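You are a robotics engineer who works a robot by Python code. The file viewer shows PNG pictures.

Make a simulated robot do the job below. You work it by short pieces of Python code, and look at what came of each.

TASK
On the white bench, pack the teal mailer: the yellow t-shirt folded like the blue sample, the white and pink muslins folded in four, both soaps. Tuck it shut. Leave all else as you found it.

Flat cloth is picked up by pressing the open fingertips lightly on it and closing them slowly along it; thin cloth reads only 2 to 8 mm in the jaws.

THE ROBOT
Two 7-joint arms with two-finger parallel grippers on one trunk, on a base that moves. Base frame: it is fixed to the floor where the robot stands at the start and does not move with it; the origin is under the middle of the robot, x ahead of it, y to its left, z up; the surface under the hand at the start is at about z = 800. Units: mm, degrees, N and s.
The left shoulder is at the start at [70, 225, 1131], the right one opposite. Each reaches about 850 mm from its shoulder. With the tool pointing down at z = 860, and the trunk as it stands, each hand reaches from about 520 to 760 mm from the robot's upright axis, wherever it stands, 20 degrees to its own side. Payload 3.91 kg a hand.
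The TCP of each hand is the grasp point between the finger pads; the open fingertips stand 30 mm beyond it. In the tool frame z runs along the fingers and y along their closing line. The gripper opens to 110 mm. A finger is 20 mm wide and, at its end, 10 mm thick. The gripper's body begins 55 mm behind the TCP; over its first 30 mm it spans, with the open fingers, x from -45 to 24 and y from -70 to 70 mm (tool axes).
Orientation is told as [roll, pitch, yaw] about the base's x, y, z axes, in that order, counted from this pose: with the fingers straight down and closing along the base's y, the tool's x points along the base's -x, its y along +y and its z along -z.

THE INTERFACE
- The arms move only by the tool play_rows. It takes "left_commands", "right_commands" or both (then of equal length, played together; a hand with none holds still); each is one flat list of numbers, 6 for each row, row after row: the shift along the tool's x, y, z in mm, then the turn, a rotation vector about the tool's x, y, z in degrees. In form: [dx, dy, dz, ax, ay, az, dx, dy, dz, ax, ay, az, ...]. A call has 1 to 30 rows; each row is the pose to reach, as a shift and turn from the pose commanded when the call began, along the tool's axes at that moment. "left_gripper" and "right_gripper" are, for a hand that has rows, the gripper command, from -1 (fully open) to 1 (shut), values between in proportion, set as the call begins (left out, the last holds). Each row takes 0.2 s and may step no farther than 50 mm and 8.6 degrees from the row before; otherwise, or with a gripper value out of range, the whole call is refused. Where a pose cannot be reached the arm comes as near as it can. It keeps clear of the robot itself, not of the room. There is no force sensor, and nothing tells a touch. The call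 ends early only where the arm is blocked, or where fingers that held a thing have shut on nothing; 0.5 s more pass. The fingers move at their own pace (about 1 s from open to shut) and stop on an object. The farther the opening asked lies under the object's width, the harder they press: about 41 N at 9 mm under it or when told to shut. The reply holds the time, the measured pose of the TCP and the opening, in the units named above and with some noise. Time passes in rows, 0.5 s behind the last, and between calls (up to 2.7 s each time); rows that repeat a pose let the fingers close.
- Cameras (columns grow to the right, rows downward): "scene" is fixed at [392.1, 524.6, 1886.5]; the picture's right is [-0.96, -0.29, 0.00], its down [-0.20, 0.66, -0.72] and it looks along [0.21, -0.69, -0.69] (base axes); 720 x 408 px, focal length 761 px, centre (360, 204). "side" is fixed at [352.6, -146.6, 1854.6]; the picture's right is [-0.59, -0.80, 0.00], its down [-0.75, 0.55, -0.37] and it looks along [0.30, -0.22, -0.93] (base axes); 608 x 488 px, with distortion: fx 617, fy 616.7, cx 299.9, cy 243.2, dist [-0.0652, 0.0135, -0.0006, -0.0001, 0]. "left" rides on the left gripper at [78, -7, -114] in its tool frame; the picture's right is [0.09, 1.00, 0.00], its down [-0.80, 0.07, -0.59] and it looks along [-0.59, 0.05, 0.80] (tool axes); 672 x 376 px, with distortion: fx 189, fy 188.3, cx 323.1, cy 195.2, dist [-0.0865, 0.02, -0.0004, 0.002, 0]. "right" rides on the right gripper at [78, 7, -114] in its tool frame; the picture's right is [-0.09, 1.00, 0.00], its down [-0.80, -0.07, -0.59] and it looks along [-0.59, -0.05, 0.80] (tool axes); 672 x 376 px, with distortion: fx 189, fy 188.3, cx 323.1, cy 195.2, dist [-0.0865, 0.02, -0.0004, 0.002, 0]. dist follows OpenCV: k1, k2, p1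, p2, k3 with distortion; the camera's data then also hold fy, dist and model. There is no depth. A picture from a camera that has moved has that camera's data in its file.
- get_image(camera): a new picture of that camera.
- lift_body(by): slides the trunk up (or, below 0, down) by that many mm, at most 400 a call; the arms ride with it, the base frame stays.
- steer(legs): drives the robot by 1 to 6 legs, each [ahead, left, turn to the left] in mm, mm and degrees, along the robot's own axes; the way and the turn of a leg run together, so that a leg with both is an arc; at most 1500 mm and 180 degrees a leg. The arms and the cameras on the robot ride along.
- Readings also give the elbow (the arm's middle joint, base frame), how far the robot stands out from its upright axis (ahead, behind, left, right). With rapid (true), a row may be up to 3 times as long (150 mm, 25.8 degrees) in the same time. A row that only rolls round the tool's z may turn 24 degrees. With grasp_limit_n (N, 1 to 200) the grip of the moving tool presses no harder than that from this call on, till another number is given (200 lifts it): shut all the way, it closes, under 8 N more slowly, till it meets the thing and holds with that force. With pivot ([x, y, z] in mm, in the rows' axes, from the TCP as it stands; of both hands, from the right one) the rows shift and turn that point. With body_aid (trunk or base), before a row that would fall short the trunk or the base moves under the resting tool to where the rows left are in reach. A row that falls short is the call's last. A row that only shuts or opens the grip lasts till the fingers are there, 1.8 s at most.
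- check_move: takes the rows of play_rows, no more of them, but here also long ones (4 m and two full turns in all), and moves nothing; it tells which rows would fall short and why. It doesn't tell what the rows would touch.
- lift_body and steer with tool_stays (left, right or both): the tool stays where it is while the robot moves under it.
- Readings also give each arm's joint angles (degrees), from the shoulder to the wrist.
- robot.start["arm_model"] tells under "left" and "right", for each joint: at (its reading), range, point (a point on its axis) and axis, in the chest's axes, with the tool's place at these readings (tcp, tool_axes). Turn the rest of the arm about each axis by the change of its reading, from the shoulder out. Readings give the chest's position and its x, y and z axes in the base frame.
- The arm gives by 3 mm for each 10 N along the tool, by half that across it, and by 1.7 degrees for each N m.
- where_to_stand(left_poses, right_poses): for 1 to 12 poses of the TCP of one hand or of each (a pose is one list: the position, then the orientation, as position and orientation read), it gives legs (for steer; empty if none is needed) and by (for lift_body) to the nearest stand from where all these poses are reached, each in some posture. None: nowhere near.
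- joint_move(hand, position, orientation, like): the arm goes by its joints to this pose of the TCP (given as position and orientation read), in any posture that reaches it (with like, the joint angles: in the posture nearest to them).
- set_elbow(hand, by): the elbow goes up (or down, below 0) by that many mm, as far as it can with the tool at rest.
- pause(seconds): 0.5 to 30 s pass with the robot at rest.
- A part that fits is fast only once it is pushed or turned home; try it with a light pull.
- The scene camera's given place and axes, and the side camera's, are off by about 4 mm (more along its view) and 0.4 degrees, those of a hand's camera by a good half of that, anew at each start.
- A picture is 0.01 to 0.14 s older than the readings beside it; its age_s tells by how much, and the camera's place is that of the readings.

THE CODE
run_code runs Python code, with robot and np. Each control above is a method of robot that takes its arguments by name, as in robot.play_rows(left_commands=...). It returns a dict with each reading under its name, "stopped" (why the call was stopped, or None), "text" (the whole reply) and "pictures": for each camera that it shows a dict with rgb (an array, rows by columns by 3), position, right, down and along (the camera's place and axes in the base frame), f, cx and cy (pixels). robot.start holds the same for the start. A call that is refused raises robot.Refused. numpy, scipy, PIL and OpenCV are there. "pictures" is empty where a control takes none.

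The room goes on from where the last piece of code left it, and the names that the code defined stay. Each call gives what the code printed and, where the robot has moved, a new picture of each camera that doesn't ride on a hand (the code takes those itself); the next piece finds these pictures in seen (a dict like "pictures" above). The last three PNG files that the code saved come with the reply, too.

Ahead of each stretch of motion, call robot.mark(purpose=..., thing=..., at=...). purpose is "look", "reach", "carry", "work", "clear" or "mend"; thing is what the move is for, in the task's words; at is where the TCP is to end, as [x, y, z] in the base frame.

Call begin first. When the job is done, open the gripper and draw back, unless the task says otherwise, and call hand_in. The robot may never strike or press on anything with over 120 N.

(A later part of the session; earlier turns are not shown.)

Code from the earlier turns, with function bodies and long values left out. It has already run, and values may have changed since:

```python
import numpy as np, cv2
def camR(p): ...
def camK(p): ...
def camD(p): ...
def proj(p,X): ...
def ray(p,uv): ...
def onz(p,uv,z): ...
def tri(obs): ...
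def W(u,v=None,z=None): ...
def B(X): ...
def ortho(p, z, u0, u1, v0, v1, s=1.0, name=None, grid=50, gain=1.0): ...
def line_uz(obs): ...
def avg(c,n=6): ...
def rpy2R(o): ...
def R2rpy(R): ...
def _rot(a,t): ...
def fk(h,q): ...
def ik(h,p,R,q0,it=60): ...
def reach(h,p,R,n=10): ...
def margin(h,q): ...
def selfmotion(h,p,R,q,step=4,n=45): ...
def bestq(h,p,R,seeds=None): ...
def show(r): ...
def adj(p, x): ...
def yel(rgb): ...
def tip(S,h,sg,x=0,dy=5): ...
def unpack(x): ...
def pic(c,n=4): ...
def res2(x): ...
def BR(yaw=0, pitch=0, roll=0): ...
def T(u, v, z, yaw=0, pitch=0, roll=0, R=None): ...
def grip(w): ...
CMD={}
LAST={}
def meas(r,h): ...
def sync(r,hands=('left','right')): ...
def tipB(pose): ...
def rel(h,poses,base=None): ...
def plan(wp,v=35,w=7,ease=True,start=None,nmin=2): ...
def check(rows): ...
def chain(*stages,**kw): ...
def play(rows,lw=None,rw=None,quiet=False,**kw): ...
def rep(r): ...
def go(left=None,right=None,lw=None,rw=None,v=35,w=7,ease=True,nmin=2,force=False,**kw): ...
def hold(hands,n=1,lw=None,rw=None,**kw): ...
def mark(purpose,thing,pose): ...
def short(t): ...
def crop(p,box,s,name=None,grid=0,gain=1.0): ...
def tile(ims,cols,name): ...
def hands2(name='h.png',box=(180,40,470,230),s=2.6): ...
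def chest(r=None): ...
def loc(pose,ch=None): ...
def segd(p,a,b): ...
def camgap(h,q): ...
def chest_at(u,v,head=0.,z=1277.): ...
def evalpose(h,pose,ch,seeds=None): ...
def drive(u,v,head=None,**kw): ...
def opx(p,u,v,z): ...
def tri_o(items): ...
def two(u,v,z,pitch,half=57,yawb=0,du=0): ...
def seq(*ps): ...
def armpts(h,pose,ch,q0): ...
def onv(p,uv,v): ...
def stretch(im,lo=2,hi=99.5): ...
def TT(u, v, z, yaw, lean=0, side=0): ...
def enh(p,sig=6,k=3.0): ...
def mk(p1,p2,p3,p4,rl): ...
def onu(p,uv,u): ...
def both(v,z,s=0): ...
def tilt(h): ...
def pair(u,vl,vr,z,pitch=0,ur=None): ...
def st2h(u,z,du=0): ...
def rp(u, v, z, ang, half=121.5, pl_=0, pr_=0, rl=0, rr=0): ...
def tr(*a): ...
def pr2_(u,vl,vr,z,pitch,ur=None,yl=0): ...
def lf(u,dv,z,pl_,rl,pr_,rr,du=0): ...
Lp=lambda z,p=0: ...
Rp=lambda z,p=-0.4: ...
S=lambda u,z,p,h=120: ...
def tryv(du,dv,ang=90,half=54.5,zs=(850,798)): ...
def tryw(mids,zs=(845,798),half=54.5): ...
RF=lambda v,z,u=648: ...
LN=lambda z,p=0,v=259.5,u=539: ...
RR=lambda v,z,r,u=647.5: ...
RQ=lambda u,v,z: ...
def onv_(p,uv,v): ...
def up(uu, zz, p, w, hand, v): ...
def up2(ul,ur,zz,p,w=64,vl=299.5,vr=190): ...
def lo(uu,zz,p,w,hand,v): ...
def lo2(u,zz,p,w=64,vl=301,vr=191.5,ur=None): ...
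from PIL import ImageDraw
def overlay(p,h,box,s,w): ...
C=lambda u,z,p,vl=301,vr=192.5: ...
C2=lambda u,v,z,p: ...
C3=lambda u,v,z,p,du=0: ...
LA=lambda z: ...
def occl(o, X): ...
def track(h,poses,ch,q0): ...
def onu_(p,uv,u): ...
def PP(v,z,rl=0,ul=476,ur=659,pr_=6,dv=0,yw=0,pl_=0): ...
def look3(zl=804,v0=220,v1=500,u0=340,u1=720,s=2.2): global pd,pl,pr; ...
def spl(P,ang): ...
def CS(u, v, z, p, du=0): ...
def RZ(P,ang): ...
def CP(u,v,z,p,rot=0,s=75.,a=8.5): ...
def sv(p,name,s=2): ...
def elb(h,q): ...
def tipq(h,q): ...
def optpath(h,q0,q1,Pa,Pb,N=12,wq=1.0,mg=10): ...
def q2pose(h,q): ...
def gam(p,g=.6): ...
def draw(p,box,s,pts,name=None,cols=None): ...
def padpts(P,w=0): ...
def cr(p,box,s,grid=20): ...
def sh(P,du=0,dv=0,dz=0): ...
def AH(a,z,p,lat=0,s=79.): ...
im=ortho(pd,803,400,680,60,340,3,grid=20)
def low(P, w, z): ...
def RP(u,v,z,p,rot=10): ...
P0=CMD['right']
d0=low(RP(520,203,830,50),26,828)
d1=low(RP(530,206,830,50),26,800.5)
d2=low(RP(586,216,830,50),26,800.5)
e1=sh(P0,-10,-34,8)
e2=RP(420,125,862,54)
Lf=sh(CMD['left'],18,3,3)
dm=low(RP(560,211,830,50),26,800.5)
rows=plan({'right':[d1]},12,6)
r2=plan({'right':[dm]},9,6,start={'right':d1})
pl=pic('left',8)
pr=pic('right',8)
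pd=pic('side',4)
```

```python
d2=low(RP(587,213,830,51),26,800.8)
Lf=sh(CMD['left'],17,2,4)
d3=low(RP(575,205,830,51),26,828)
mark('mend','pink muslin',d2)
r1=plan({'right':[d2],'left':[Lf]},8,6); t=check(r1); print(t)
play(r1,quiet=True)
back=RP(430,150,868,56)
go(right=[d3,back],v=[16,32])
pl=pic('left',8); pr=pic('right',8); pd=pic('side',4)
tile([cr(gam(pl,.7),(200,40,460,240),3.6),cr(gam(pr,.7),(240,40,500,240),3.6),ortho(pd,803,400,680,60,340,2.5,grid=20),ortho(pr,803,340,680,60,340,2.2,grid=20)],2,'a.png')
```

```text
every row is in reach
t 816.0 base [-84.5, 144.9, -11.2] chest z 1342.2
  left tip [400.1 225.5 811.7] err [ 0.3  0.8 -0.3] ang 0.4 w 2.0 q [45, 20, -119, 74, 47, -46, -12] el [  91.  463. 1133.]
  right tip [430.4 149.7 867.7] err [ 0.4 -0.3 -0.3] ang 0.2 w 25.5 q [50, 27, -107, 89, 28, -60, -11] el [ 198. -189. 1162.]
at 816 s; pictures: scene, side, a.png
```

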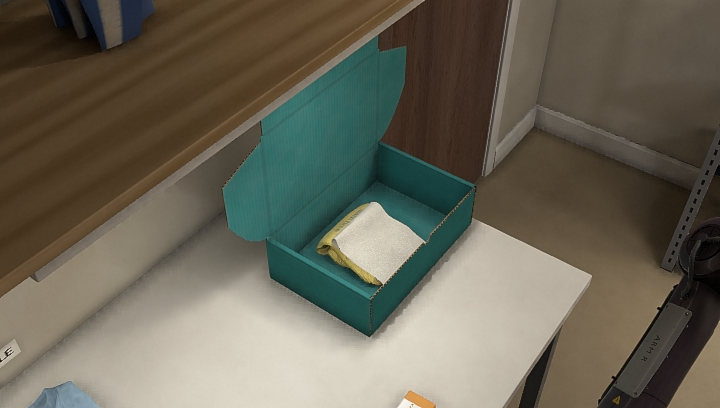

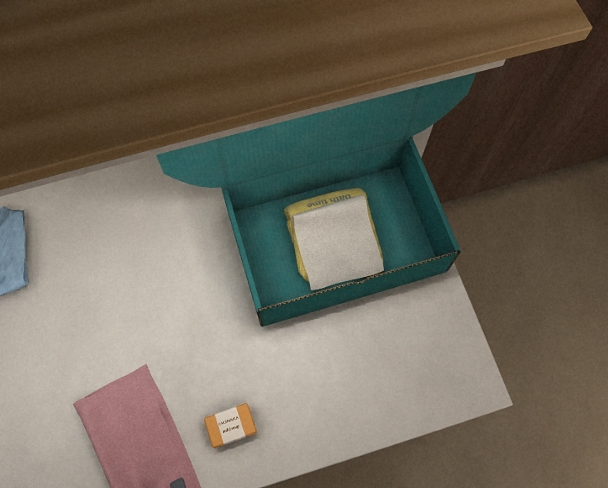

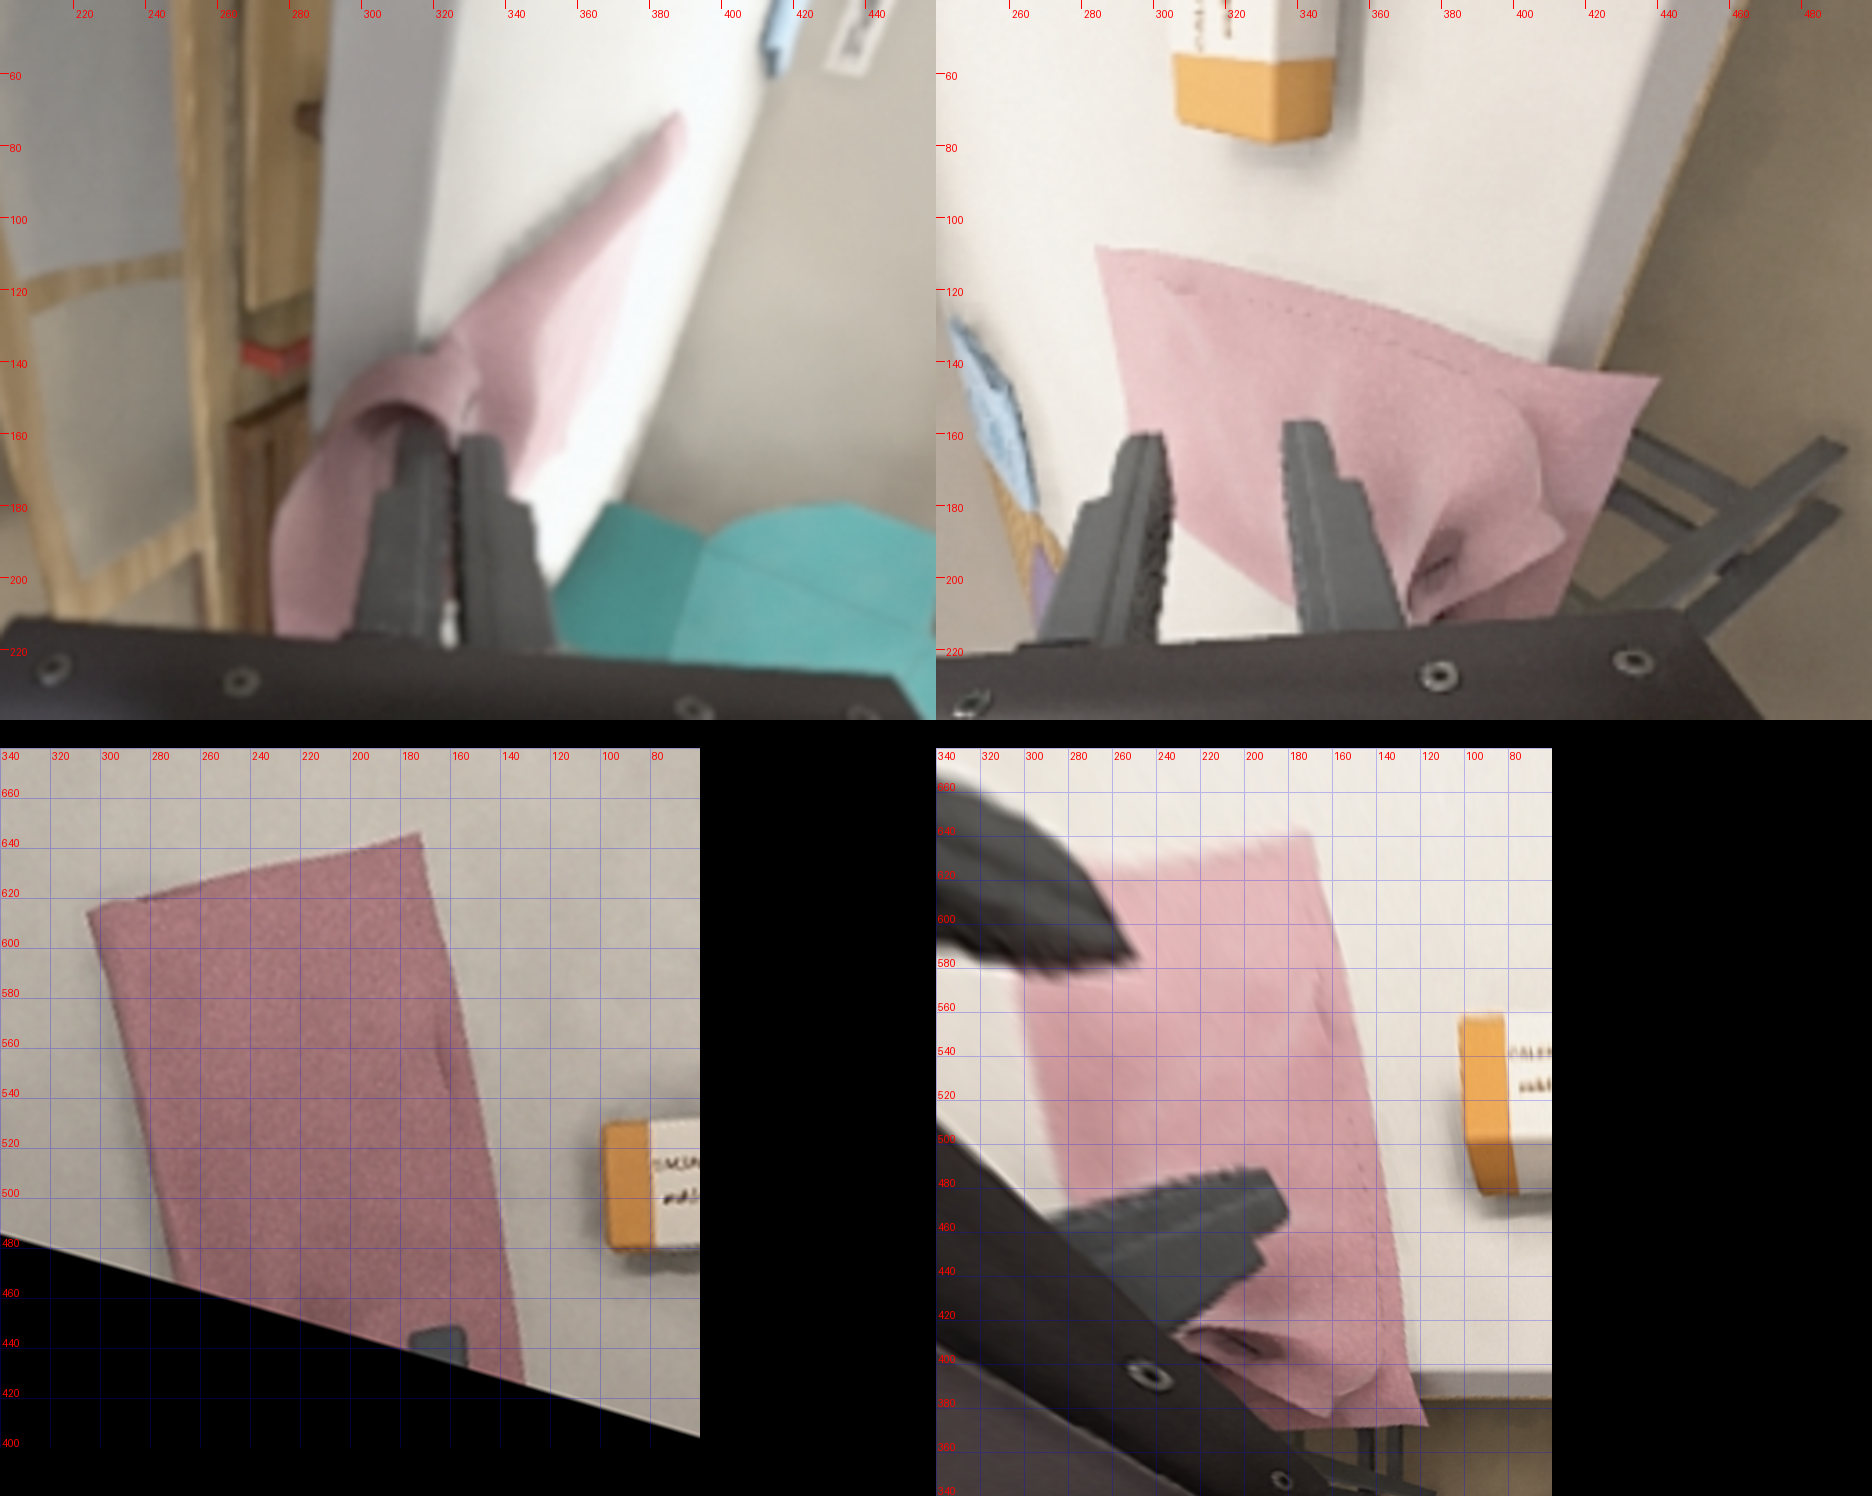

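```python
pre=CP(326,176,796,62,rot=10)
Lb=(CMD['left'][0]-38*CMD['left'][1][:,2]+W(0,0,-10),CMD['left'][1])
print(tipB(Lb))
rm=RP(365,135,850,60,rot=14)
rows=plan({'left':[Lb,pre['left']],'right':[rm,pre['right']]},20,6); t=check(rows); print(t)
if 'every row' in t:
    mark('mend','pink muslin',pre['right'])
    hold(['left'],2,lw=13,grasp_limit_n=200,quiet=True)
    play(rows,rw=80)
    pl=pic('left',12); pr=pic('right',12); pd=pic('side',4)
    tile([cr(gam(pl),(260,60,420,225),6),cr(gam(pr),(220,60,380,225),6)],2,'a.png')
```

```text
[365.60592788 225.40972946 818.47512869]
every row is in reach
t 819.4 base [-84.5, 144.8, -11.2] chest z 1343.1
  left tip [319.8 213.9 796.3] err [0.3 0.9 0.3] ang 0.2 w 13.1 q [39, 20, -124, 78, 62, -50, -22] el [  66.  456. 1111.]
  right tip [333.1 138.9 796.2] err [ 0.6 -0.2  0.2] ang 0.3 w 79.6 q [40, 22, -124, 80, 60, -47, -21] el [ 160. -171. 1118.]
at 819 s; pictures: scene, side, a.png
```

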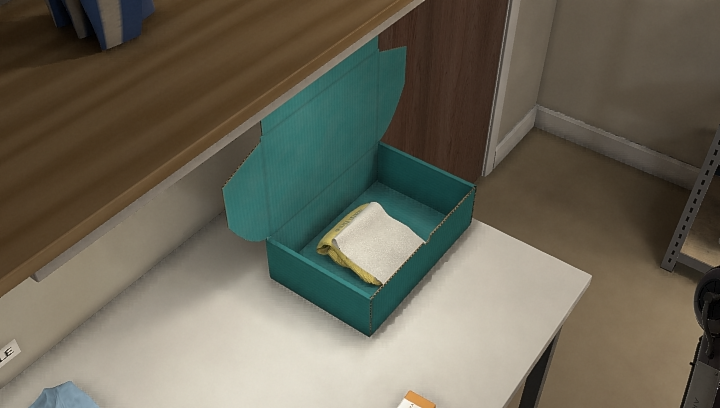

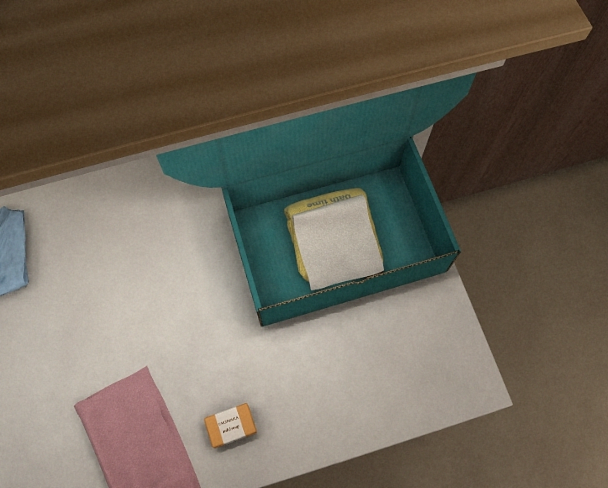

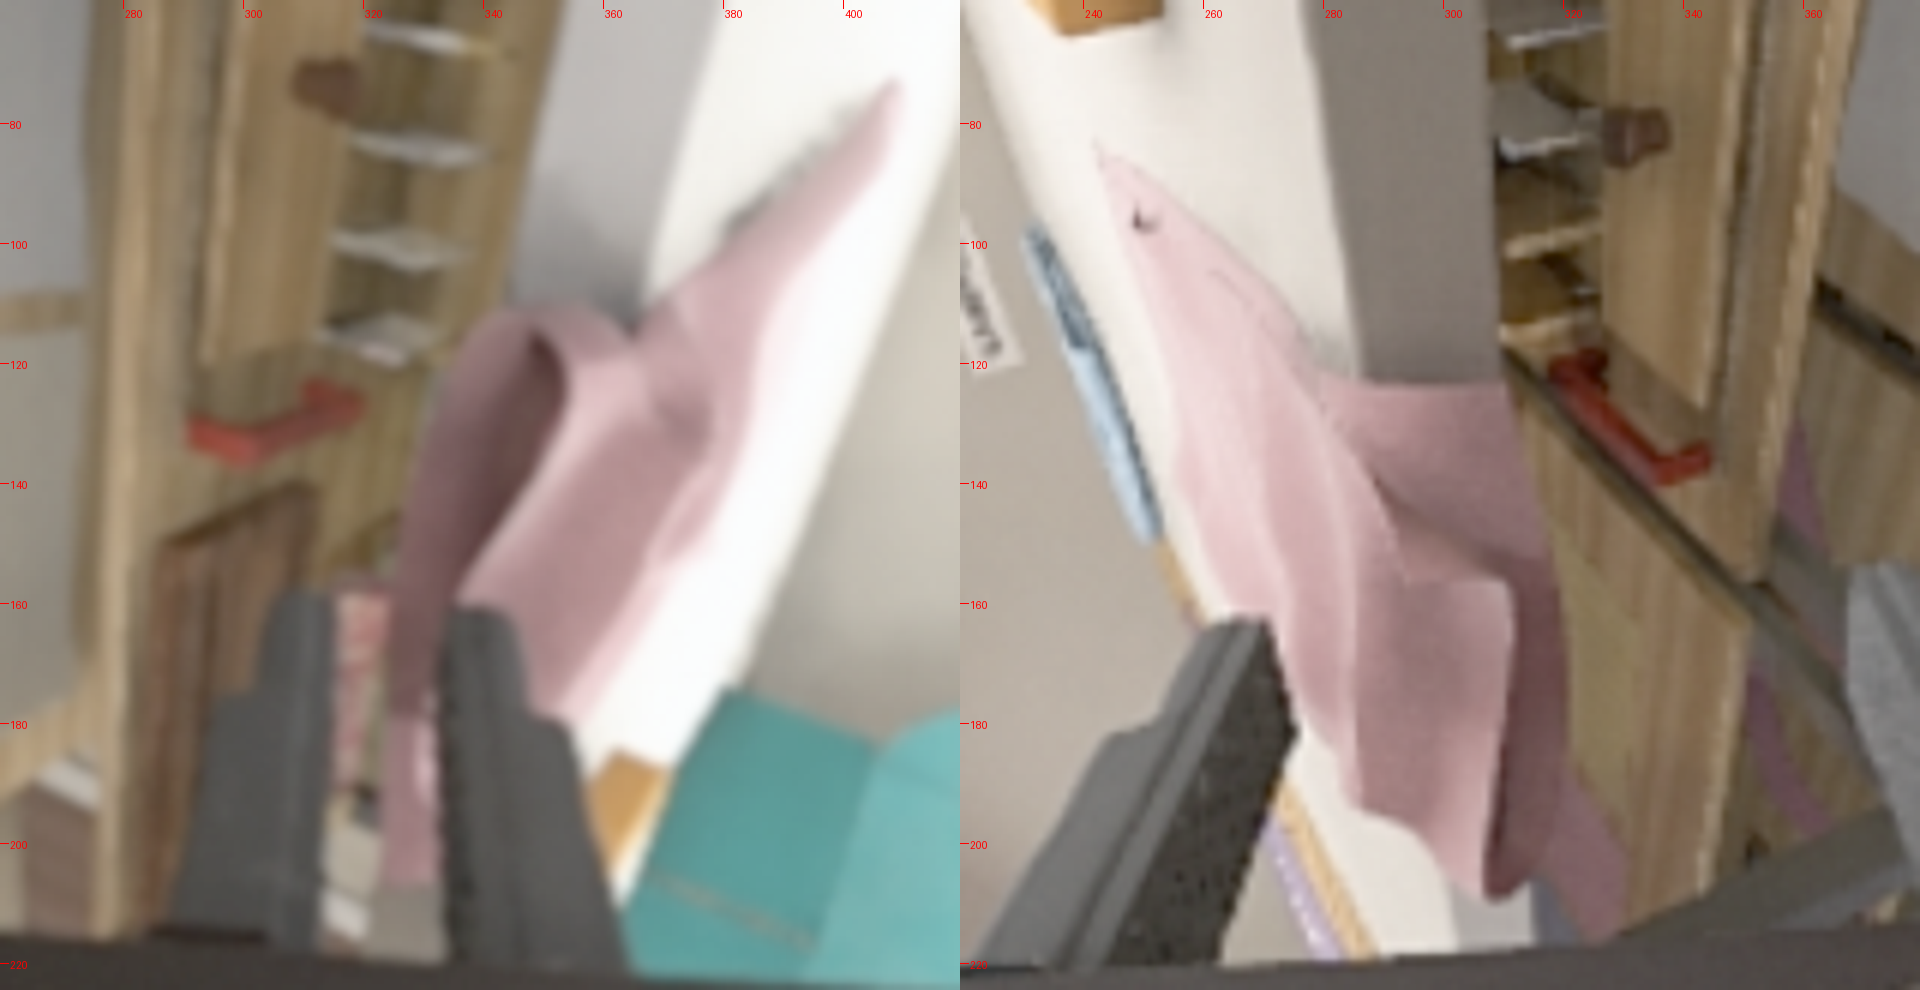

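```python
def curve3(pa,ca,pb,cb):
    cb=np.array(cb,float); t=np.linspace(0,len(cb)-1,200); CB=np.c_[np.interp(t,range(len(cb)),cb[:,0]),np.interp(t,range(len(cb)),cb[:,1])]
    for uv in ca:
        res=[tri([(pa,uv),(pb,x)]) for x in CB]; e=np.array([r[1][0] for r in res]); idx=[i for i in range(len(e)) if e[i]<=e[max(0,i-4):i+5].min() and e[i]<2]
        out=[]; last=-99
        for i in idx:
            if i-last>10: out.append((B(res[i][0]).round().tolist(),CB[i].round().tolist(),e[i]))
            last=i
        print(uv,out)
tr((pl,(323,206)),(pr,(310,123))); tr((pl,(345,112)),(pr,(309,209)))
print('W edge'); curve3(pl,[(338,116),(332,128),(328,143),(325,160),(324,180)],pr,[(310,123),(315,140),(319,160),(321,180),(319,195),(314,206),(309,209)])
print('N edge'); curve3(pl,[(352,118),(353,128),(347,142),(338,155)],pr,[(294,156),(309,157),(311,163),(310,180),(307,200),(309,209)])
for uv in [(294,156),(309,157),(311,165),(287,138),(280,124)]:
    print(uv,[B(onz(pr,uv,z)).round() for z in (790,795,800,805)])
```

```text
[381. 124. 781.] [0.3, 0.3] from hand 53
[371. 255. 791.] [4.5, 4.5] from hand 122
W edge
(338, 116) [([379.0, 247.0, 777.0], [318.0, 198.0], np.float64(0.0))]
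(332, 128) [([470.0, 205.0, 736.0], [313.0, 133.0], np.float64(0.0)), ([412.0, 223.0, 757.0], [320.0, 167.0], np.float64(1.9)), ([382.0, 232.0, 772.0], [320.0, 189.0], np.float64(0.0))]
(328, 143) [([424.0, 197.0, 753.0], [317.0, 148.0], np.float64(0.0)), ([406.0, 204.0, 760.0], [319.0, 161.0], np.float64(0.6)), ([379.0, 216.0, 772.0], [321.0, 182.0], np.float64(0.0))]
(325, 160) [([394.0, 186.0, 766.0], [319.0, 158.0], np.float64(0.0))]
(324, 180) [([395.0, 156.0, 770.0], [315.0, 139.0], np.float64(0.0)), ([372.0, 171.0, 778.0], [319.0, 163.0], np.float64(0.9)), ([352.0, 184.0, 786.0], [320.0, 185.0], np.float64(0.0))]
N edge
(352, 118) [([457.0, 232.0, 768.0], [300.0, 156.0], np.float64(0.0)), ([388.0, 247.0, 790.0], [307.0, 197.0], np.float64(0.0)), ([381.0, 249.0, 792.0], [307.0, 201.0], np.float64(0.7))]
(353, 128) [([448.0, 221.0, 776.0], [297.0, 156.0], np.float64(0.1)), ([378.0, 240.0, 795.0], [307.0, 200.0], np.float64(0.8))]
(347, 142) [([430.0, 206.0, 778.0], [300.0, 156.0], np.float64(0.1)), ([374.0, 226.0, 795.0], [308.0, 196.0], np.float64(0.1))]
(338, 155) [([410.0, 192.0, 776.0], [306.0, 157.0], np.float64(0.1)), ([407.0, 193.0, 775.0], [309.0, 158.0], np.float64(1.9)), ([381.0, 205.0, 786.0], [310.0, 180.0], np.float64(0.0))]
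(294, 156) [array([419., 192., 790.]), array([404., 177., 795.]), array([388., 163., 800.]), array([372., 149., 805.])]
(309, 157) [array([369., 154., 790.]), array([358., 143., 795.]), array([346., 132., 800.]), array([335., 121., 805.])]
(311, 165) [array([366., 163., 790.]), array([354., 151., 795.]), array([343., 139., 800.]), array([332., 127., 805.])]
(287, 138) [array([437., 174., 790.]), array([420., 161., 795.]), array([403., 148., 800.]), array([385., 135., 805.])]
(280, 124) [array([458., 165., 790.]), array([439., 153., 795.]), array([420., 140., 800.]), array([401., 128., 805.])]
at 819 s; pictures: none, as the robot has not moved
```

```python
def LP(hand,u,v,z,p,w,rot=11,a=10):
    P=RZ(spl(T(u,v,z,yaw=-90 if hand=='left' else 90,pitch=p),-a),rot)
    n=P[1][:,1]*np.sign(P[1][2,1]); return (P[0]+n*w/2,P[1])
pp=70
Rs=[LP('right',352,180,753,pp,44),LP('right',392,196,762,pp,44),LP('right',386,194,775,pp,44),LP('right',381,192,786,pp,44),LP('right',385,194,790,pp,44)]
Lw=LP('left',335,285,762,pp,44)
ch=chest()
for P in Rs: print(evalpose('right',P,ch),tipB(P).round())
print(evalpose('left',Lw,ch))
print(check(plan({'right':Rs,'left':[Lw]*5},20,6)))
for dz in (-60,-120):
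    ch2=(ch[0]+[0,0,dz],ch[1]); print(dz,[evalpose('right',P,ch2) for P in Rs[:2]],evalpose('left',Lw,ch2))
```

```text
35 [10, 12, -76, 62, 48, -8, -47] [359. 181. 774.]
34 [24, 11, -93, 56, 50, -20, -32] [399. 197. 783.]
35 [17, 13, -81, 62, 48, -15, -43] [393. 195. 796.]
37 [15, 14, -78, 67, 47, -15, -47] [388. 193. 807.]
37 [15, 14, -77, 67, 46, -15, -47] [392. 195. 811.]
42 [-2, 21, -56, 74, 41, -2, -55]
every row is in reach
-60 ['40 [3, 17, -65, 80, 44, -11, -61]', '39 [14, 17, -73, 75, 44, -18, -53]'] 46 [-10, 23, -47, 90, 36, -7, -65]
-120 ['42 [-1, 19, -59, 95, 42, -16, -71]', '41 [10, 19, -66, 90, 42, -23, -63]'] 41 [-5, 32, -56, 103, 43, -18, -64]
at 819 s; pictures: scene, side
```

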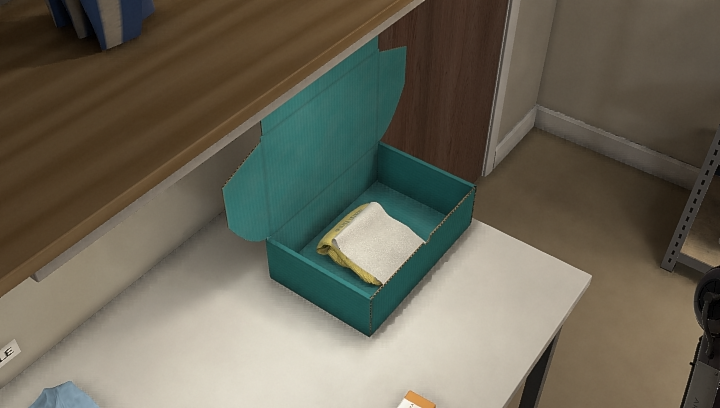

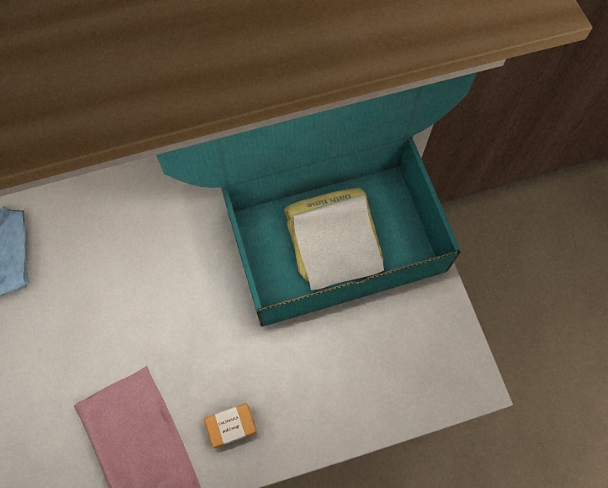

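```python
w0=62
Ra=LP('right',345,172,752,pp,w0); Rb=LP('right',392,196,762,pp,w0)
Lw=LP('left',345,280,756,pp,w0)
Lm=LP('left',330,270,760,pp,w0)
rows=plan({'right':[Ra,Rb],'left':[Lm,Lw]},[22,12],6); t=check(rows); print(t)
if 'every row' in t:
    mark('reach','pink muslin',Rb)
    play(rows,lw=w0,rw=w0,grasp_limit_n=200)
    pl=pic('left',12); pr=pic('right',12)
    tile([cr(gam(pl),(260,80,420,245),6),cr(gam(pr),(240,60,400,225),6)],2,'a.png')
```

```text
every row is in reach
t 821.7 base [-84.5, 144.8, -11.2] chest z 1342.5
  left tip [355.7 283.2 785.2] err [0.3 1.2 0.1] ang 0.3 w 62.2 q [36, 23, -121, 68, 63, -38, -17] el [  50.  471. 1108.]
  right tip [403.  198.  791.1] err [ 0.6 -0.  -0.1] ang 0.1 w 61.5 q [39, 11, -120, 58, 53, -39, -12] el [ 158. -111. 1105.]
at 822 s; pictures: scene, side, a.png
```

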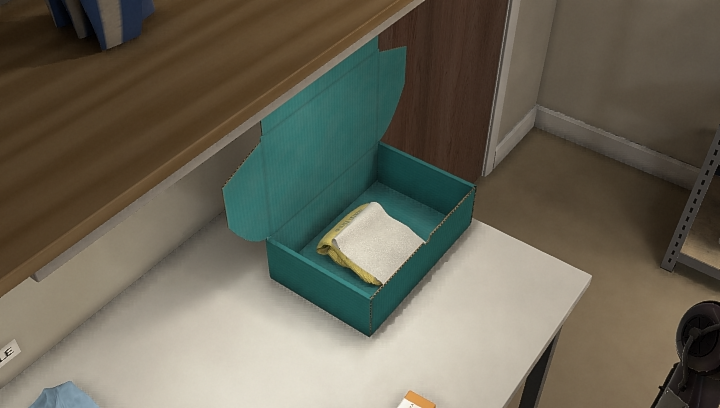

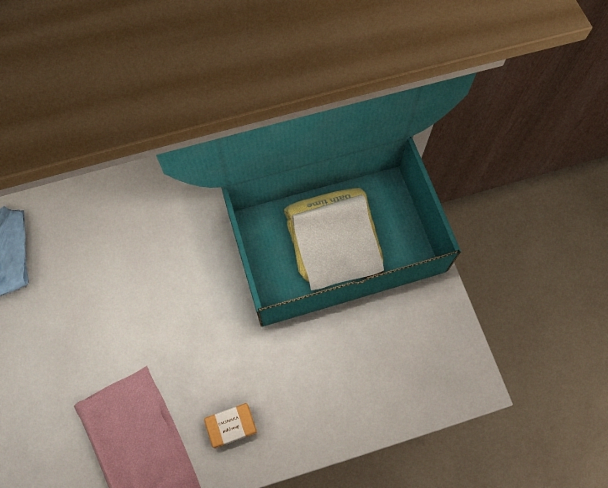

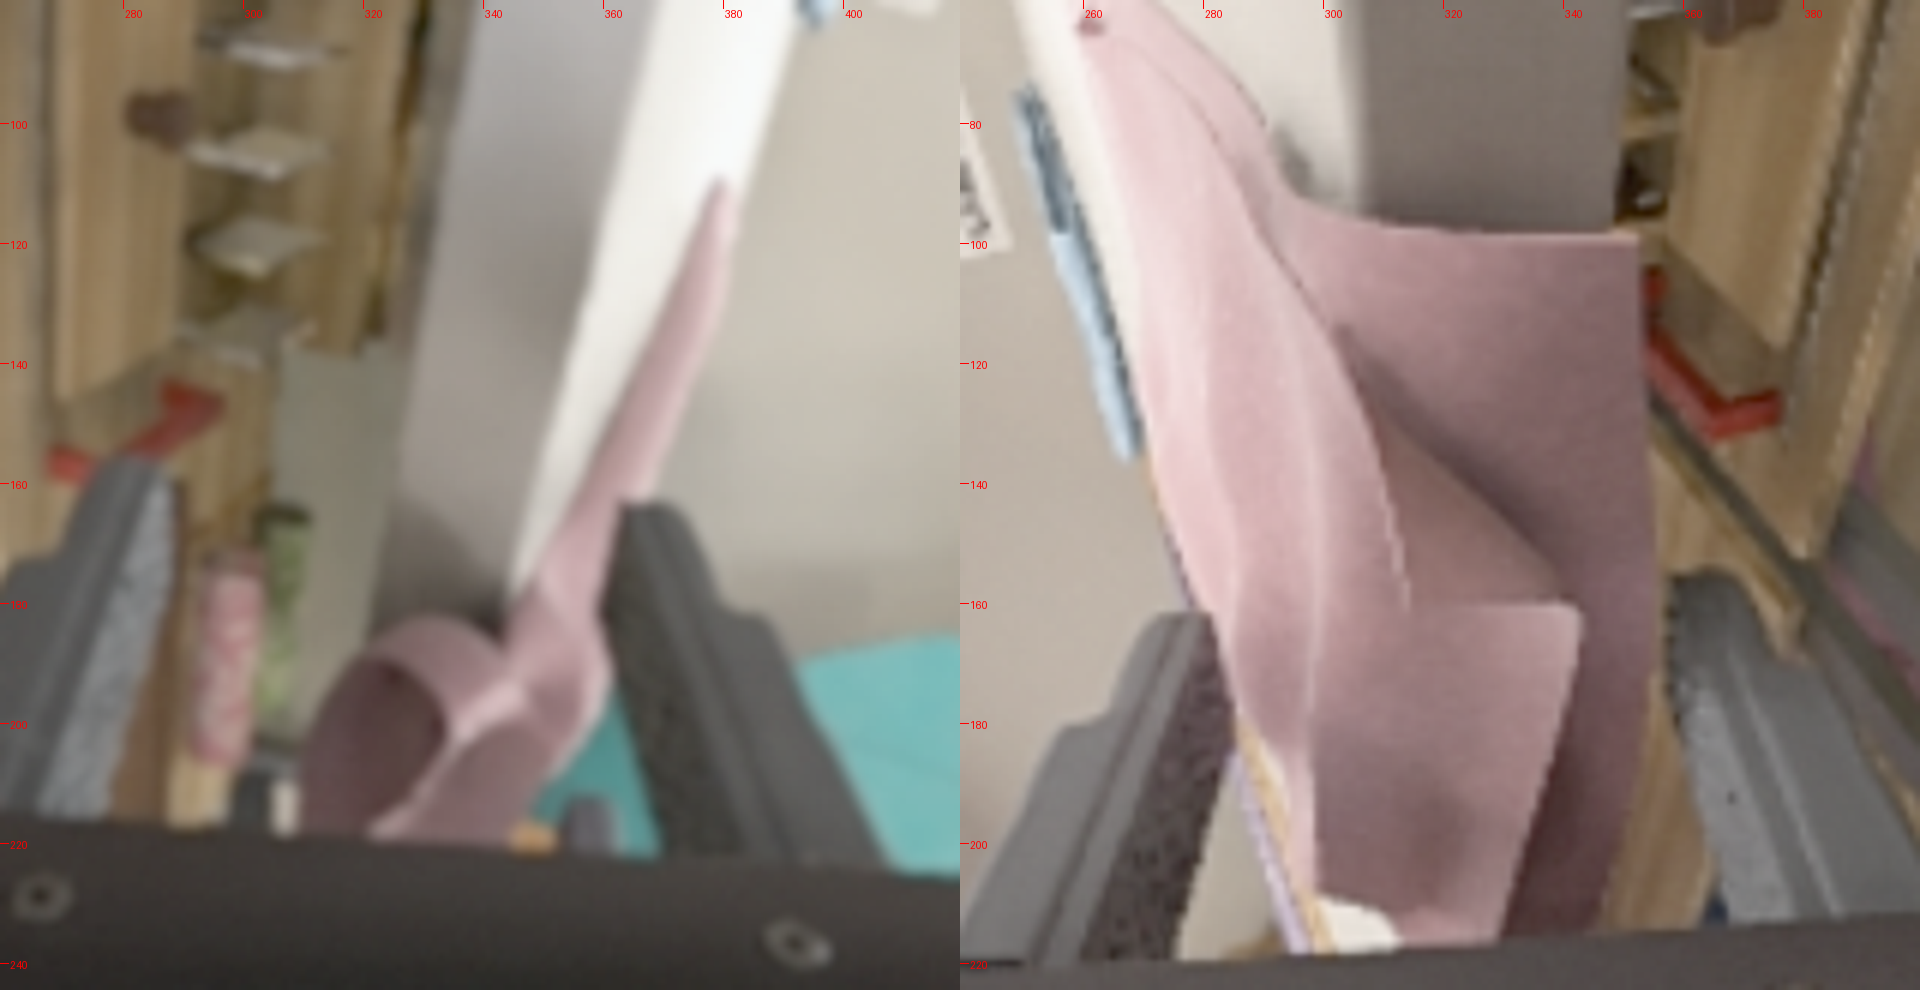

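```python
PRB={'l':pl,'r':pr}
A=[LP('right',386,194,775,pp,w0),LP('right',381,192,786,pp,w0),LP('right',382,193,791,pp,w0)]
mark('reach','pink muslin',A[-1])
go(right=A,v=8,quiet=True)
go(right=[LP('right',385,194,793,pp,34)],v=6,nmin=3,rw=34)
pl=pic('left',12); pr=pic('right',12)
tile([cr(gam(pl),(260,80,420,245),6),cr(gam(pr),(240,60,400,225),6)],2,'a.png')
```

```text
t 824.3 base [-84.5, 144.8, -11.2] chest z 1342.5
  left tip [355.7 283.3 785.1] err [ 0.3  1.3 -0. ] ang 0.3 w 62.2 q [36, 23, -121, 68, 63, -38, -17] el [  50.  471. 1108.]
  right tip [391.6 195.1 808.3] err [ 0.9 -0.  -0.7] ang 0.2 w 33.7 q [40, 13, -121, 65, 56, -41, -17] el [ 163. -125. 1110.]
at 824 s; pictures: scene, side, a.png
```

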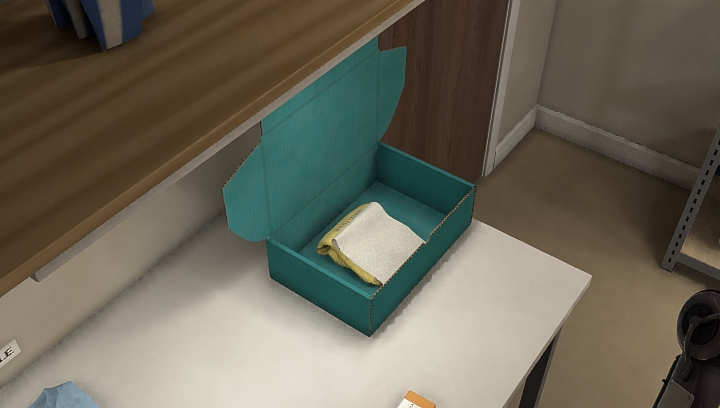

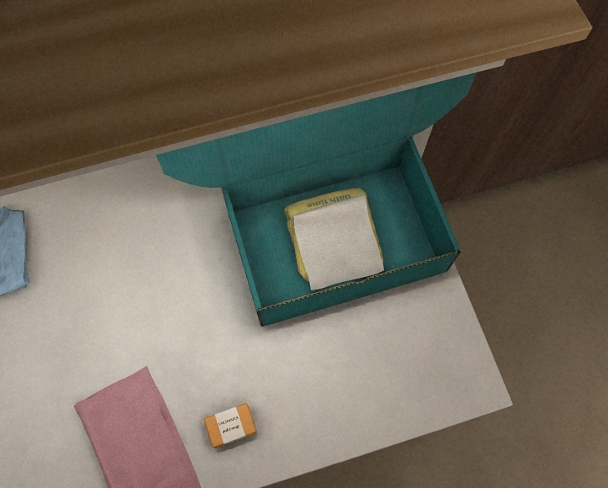

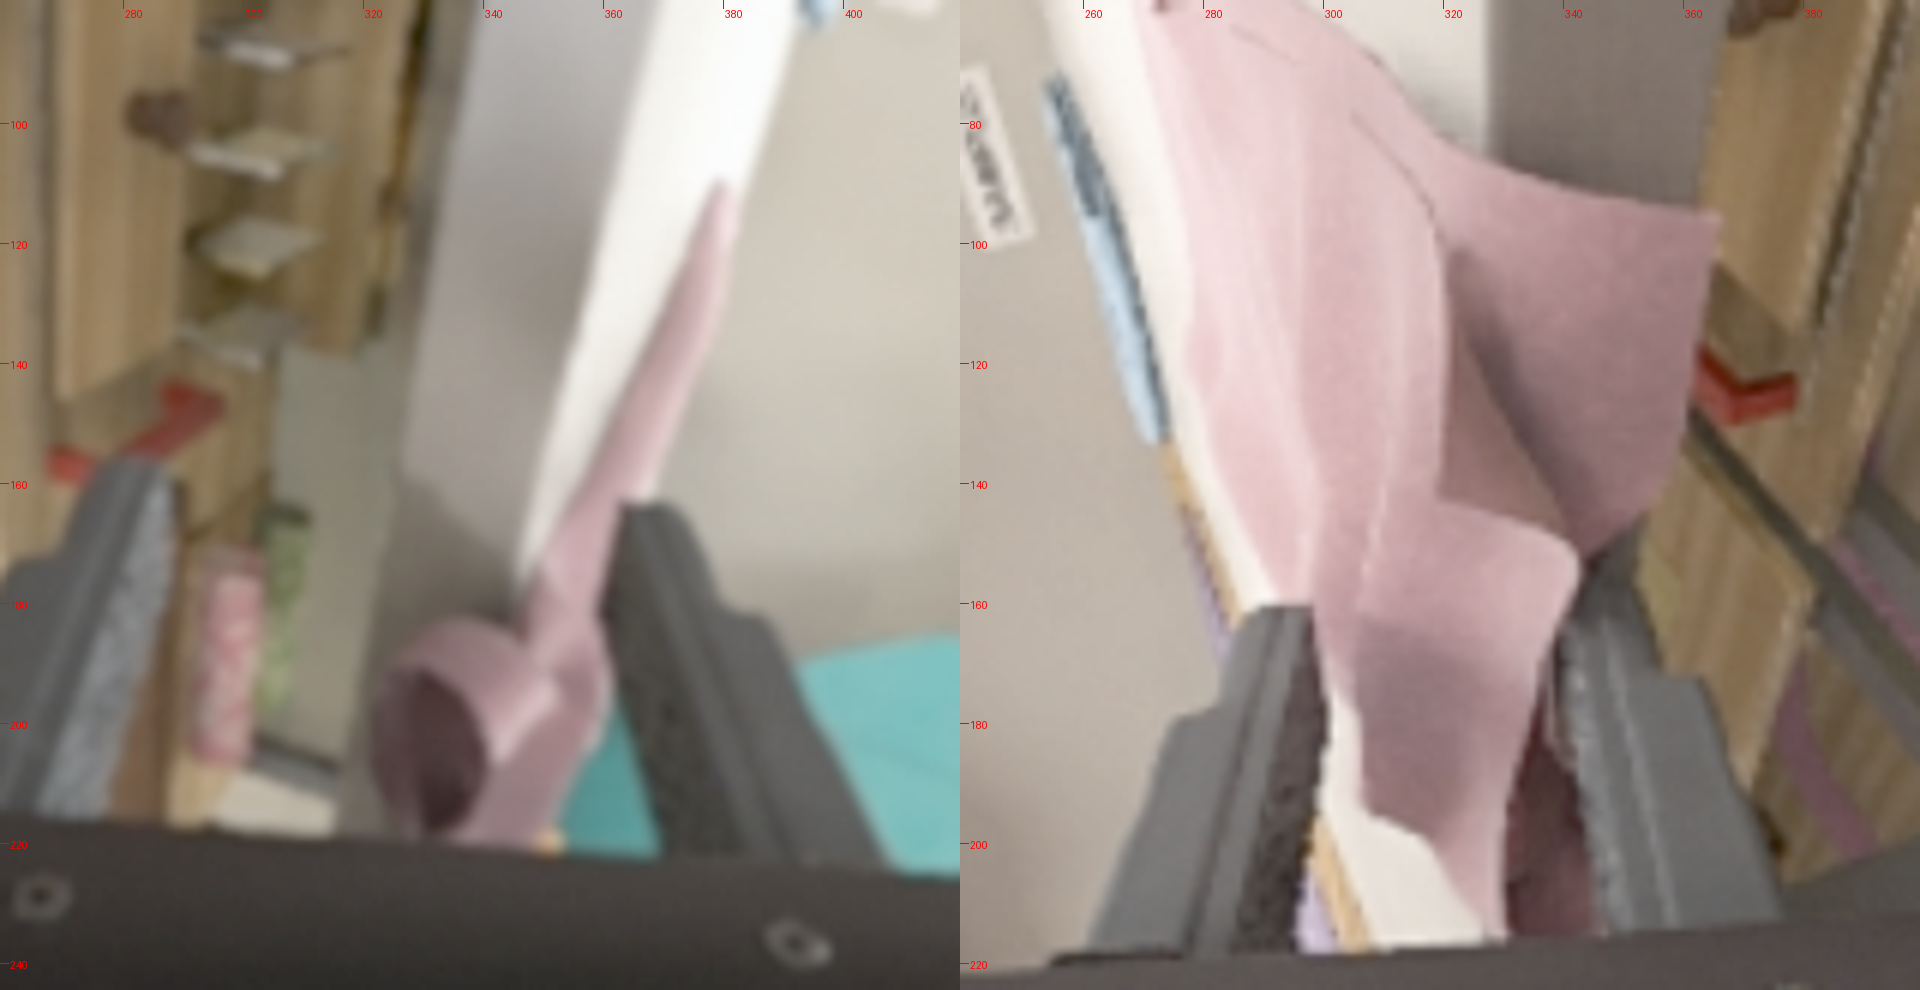

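```python
pr=pic('right',24)
def ontool(p,uv,h,axis,val):
    P=meas(LAST['r'],h); R=P[1]; tip=P[0]+30*R[:,2]
    d=ray(p,uv)[0]; o=np.array(p['position']); ol=R.T@(o-tip); dl=R.T@d; t=(val-ol[axis])/dl[axis]; x=ol+t*dl
    return x.round(1),B(o+t*d).round()
for uv in [(355,143),(343,152),(338,170),(339,183),(333,180),(330,200)]:
    print(uv,[ontool(pr,uv,'right',0,x) for x in (25,10,0,-10)])
P=meas(LAST['r'],'right'); R=P[1]; tip=P[0]+30*R[:,2]
pts=[B(tip+R@np.array([x,17,z])) for x in (10,-10) for z in (0,-10,-20,-30)]
im=crop(gam(pr,.5),(300,130,370,220),12,None,grid=10); d=ImageDraw.Draw(im)
for i,X in enumerate(pts):
    uv=proj(pr,W(X)); x=(uv[0]-300+.5)*12; y=(uv[1]-130+.5)*12; d.ellipse([x-4,y-4,x+4,y+4],fill=(0,0,255) if i<4 else (0,200,0))
im.save('a.png')
```

```text
(355, 143) [(array([25. , 28.6, -6.8]), array([385., 167., 782.])), (array([10. , 34.1, 31.4]), array([411., 194., 765.])), (array([ 0. , 37.7, 56.9]), array([429., 212., 754.])), (array([-10. ,  41.4,  82.3]), array([446., 230., 742.]))]
(343, 152) [(array([ 25. ,  18.3, -21.5]), array([375., 163., 797.])), (array([10. , 20.9, 12.6]), array([399., 189., 784.])), (array([ 0. , 22.6, 35.3]), array([415., 206., 775.])), (array([-10. ,  24.3,  58. ]), array([431., 223., 766.]))]
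(338, 170) [(array([ 25. ,  13.1, -46.4]), array([355., 155., 810.])), (array([ 10. ,  14.3, -19.3]), array([373., 178., 801.])), (array([ 0. , 15.1, -1.2]), array([385., 194., 795.])), (array([-10. ,  15.9,  16.9]), array([398., 209., 788.]))]
(339, 183) [(array([ 25. ,  12.7, -60.4]), array([343., 150., 815.])), (array([ 10. ,  13.8, -37.2]), array([358., 172., 807.])), (array([  0. ,  14.5, -21.7]), array([368., 187., 802.])), (array([-10. ,  15.2,  -6.2]), array([378., 201., 797.]))]
(333, 180) [(array([ 25. ,   9.8, -57. ]), array([347., 151., 817.])), (array([ 10. ,  10. , -32.8]), array([363., 174., 810.])), (array([  0. ,  10.1, -16.7]), array([374., 189., 804.])), (array([-10. ,  10.3,  -0.6]), array([384., 204., 799.]))]
(330, 200) [(array([ 25. ,   7.6, -74.2]), array([333., 146., 825.])), (array([ 10. ,   7.2, -54.9]), array([345., 166., 820.])), (array([  0. ,   6.9, -42. ]), array([353., 180., 816.])), (array([-10. ,   6.7, -29.1]), array([360., 194., 813.]))]
at 824 s; pictures: a.png
```

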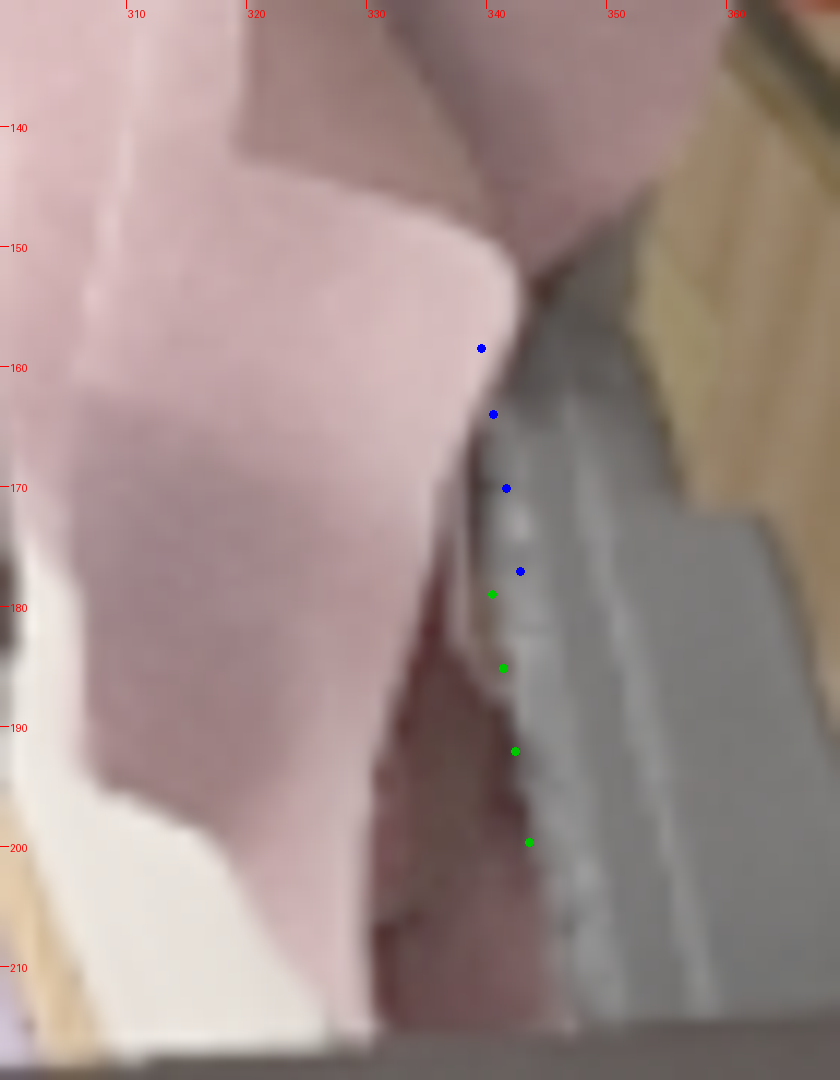

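```python
A=[LP('right',372,191,802,pp,34)]
mark('reach','pink muslin',LP('right',391,196,796,pp,34))
go(right=A,v=6,quiet=True)
p1=pic('right',12); l1=pic('left',8)
go(right=[LP('right',391,196,796,pp,34)],v=6)
pl=pic('left',8); pr=pic('right',12)
tile([cr(gam(l1),(290,130,390,230),5),cr(gam(p1),(270,80,380,225),5),cr(gam(pl),(290,130,390,230),5),cr(gam(pr),(270,80,380,225),5)],4,'a.png')
```

```text
t 826.9 base [-84.5, 144.8, -11.2] chest z 1342.3
  left tip [355.7 283.2 785.1] err [ 0.3  1.2 -0. ] ang 0.3 w 62.2 q [36, 23, -121, 68, 63, -38, -17] el [  50.  471. 1108.]
  right tip [397.  197.  812.1] err [ 0.3 -0.1  0.1] ang 0.3 w 33.7 q [41, 13, -121, 65, 55, -42, -16] el [ 168. -124. 1113.]
at 827 s; pictures: scene, side
```

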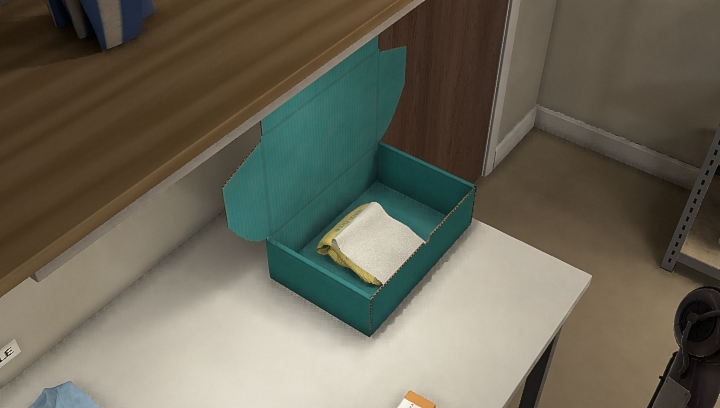

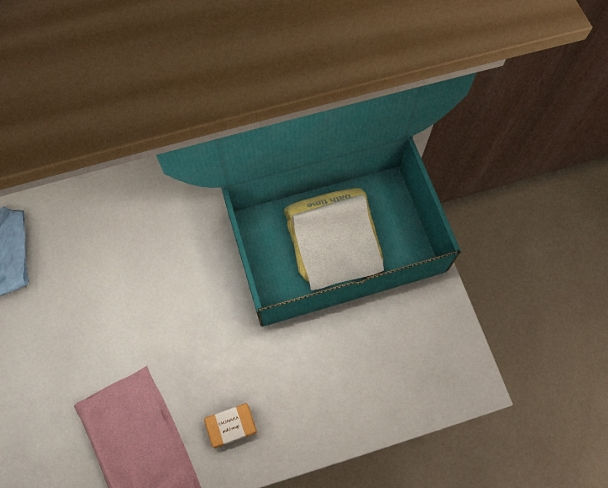

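```python
tile([cr(gam(l1),(290,130,390,230),4),cr(gam(p1),(270,80,380,225),4),cr(gam(pl),(290,130,390,230),4),cr(gam(pr),(270,80,380,225),4)],4,'b.png')
```

```text
at 827 s; pictures: b.png
```

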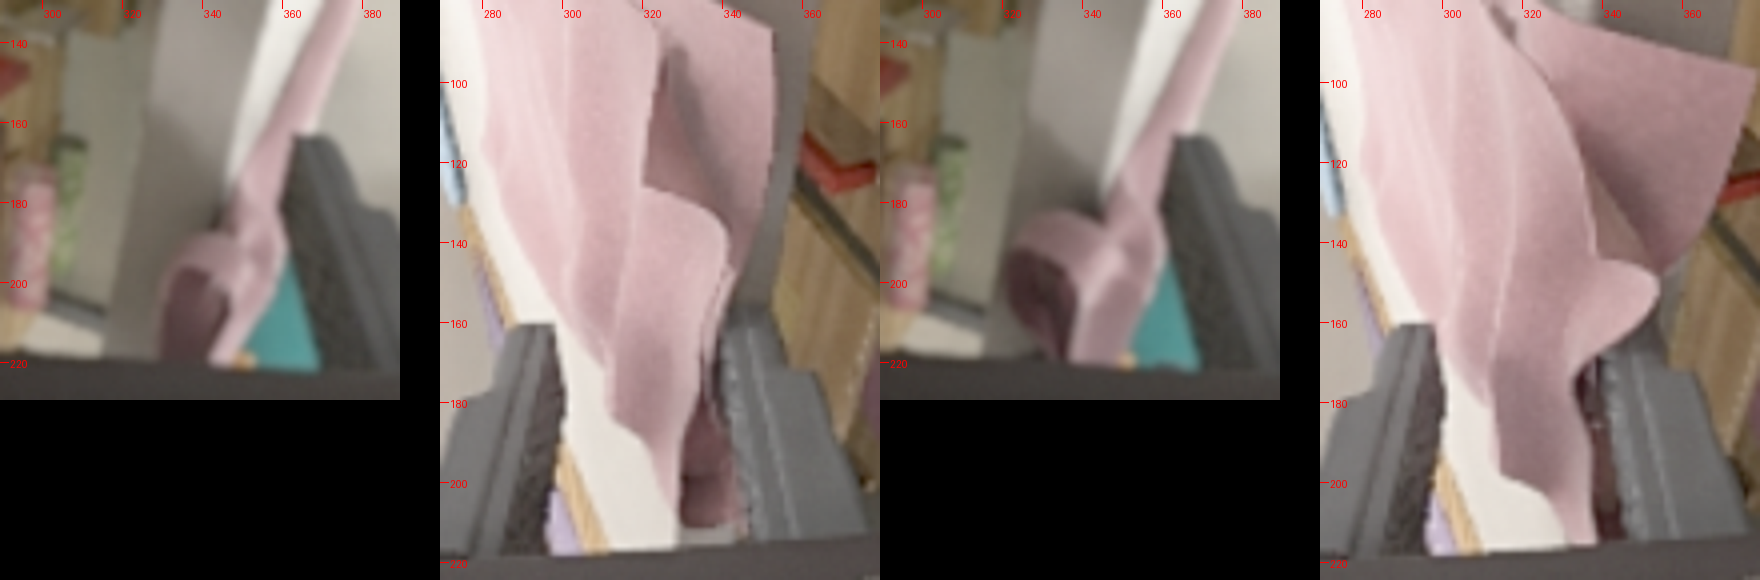

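```python
S1=LP('right',373,191,802,pp,11); S2=LP('right',382,173,801,pp,11); S3=LP('right',390,157,800,pp,11)
mark('reach','pink muslin',S3)
go(right=[LP('right',373,191,802,pp,34)],v=8,quiet=True)
go(right=[S1],v=5,nmin=3,rw=11,quiet=True)
p1=pic('right',12)
go(right=[S2],v=7)
pr=pic('right',12); pl=pic('left',8)
tile([cr(gam(p1),(270,80,380,225),5),cr(gam(pr),(270,80,380,225),5),cr(gam(pl),(290,130,390,230),5)],3,'c.png')
```

```text
t 830.5 base [-84.5, 144.8, -11.2] chest z 1342.3
  left tip [355.7 283.1 785.1] err [ 0.3  1.1 -0. ] ang 0.3 w 62.2 q [36, 23, -121, 68, 63, -38, -17] el [  50.  471. 1108.]
  right tip [384.5 173.4 805.9] err [ 0.6  0.  -0.3] ang 0.3 w 10.7 q [40, 16, -122, 68, 58, -41, -18] el [ 163. -140. 1112.]
at 831 s; pictures: scene, side, c.png
```

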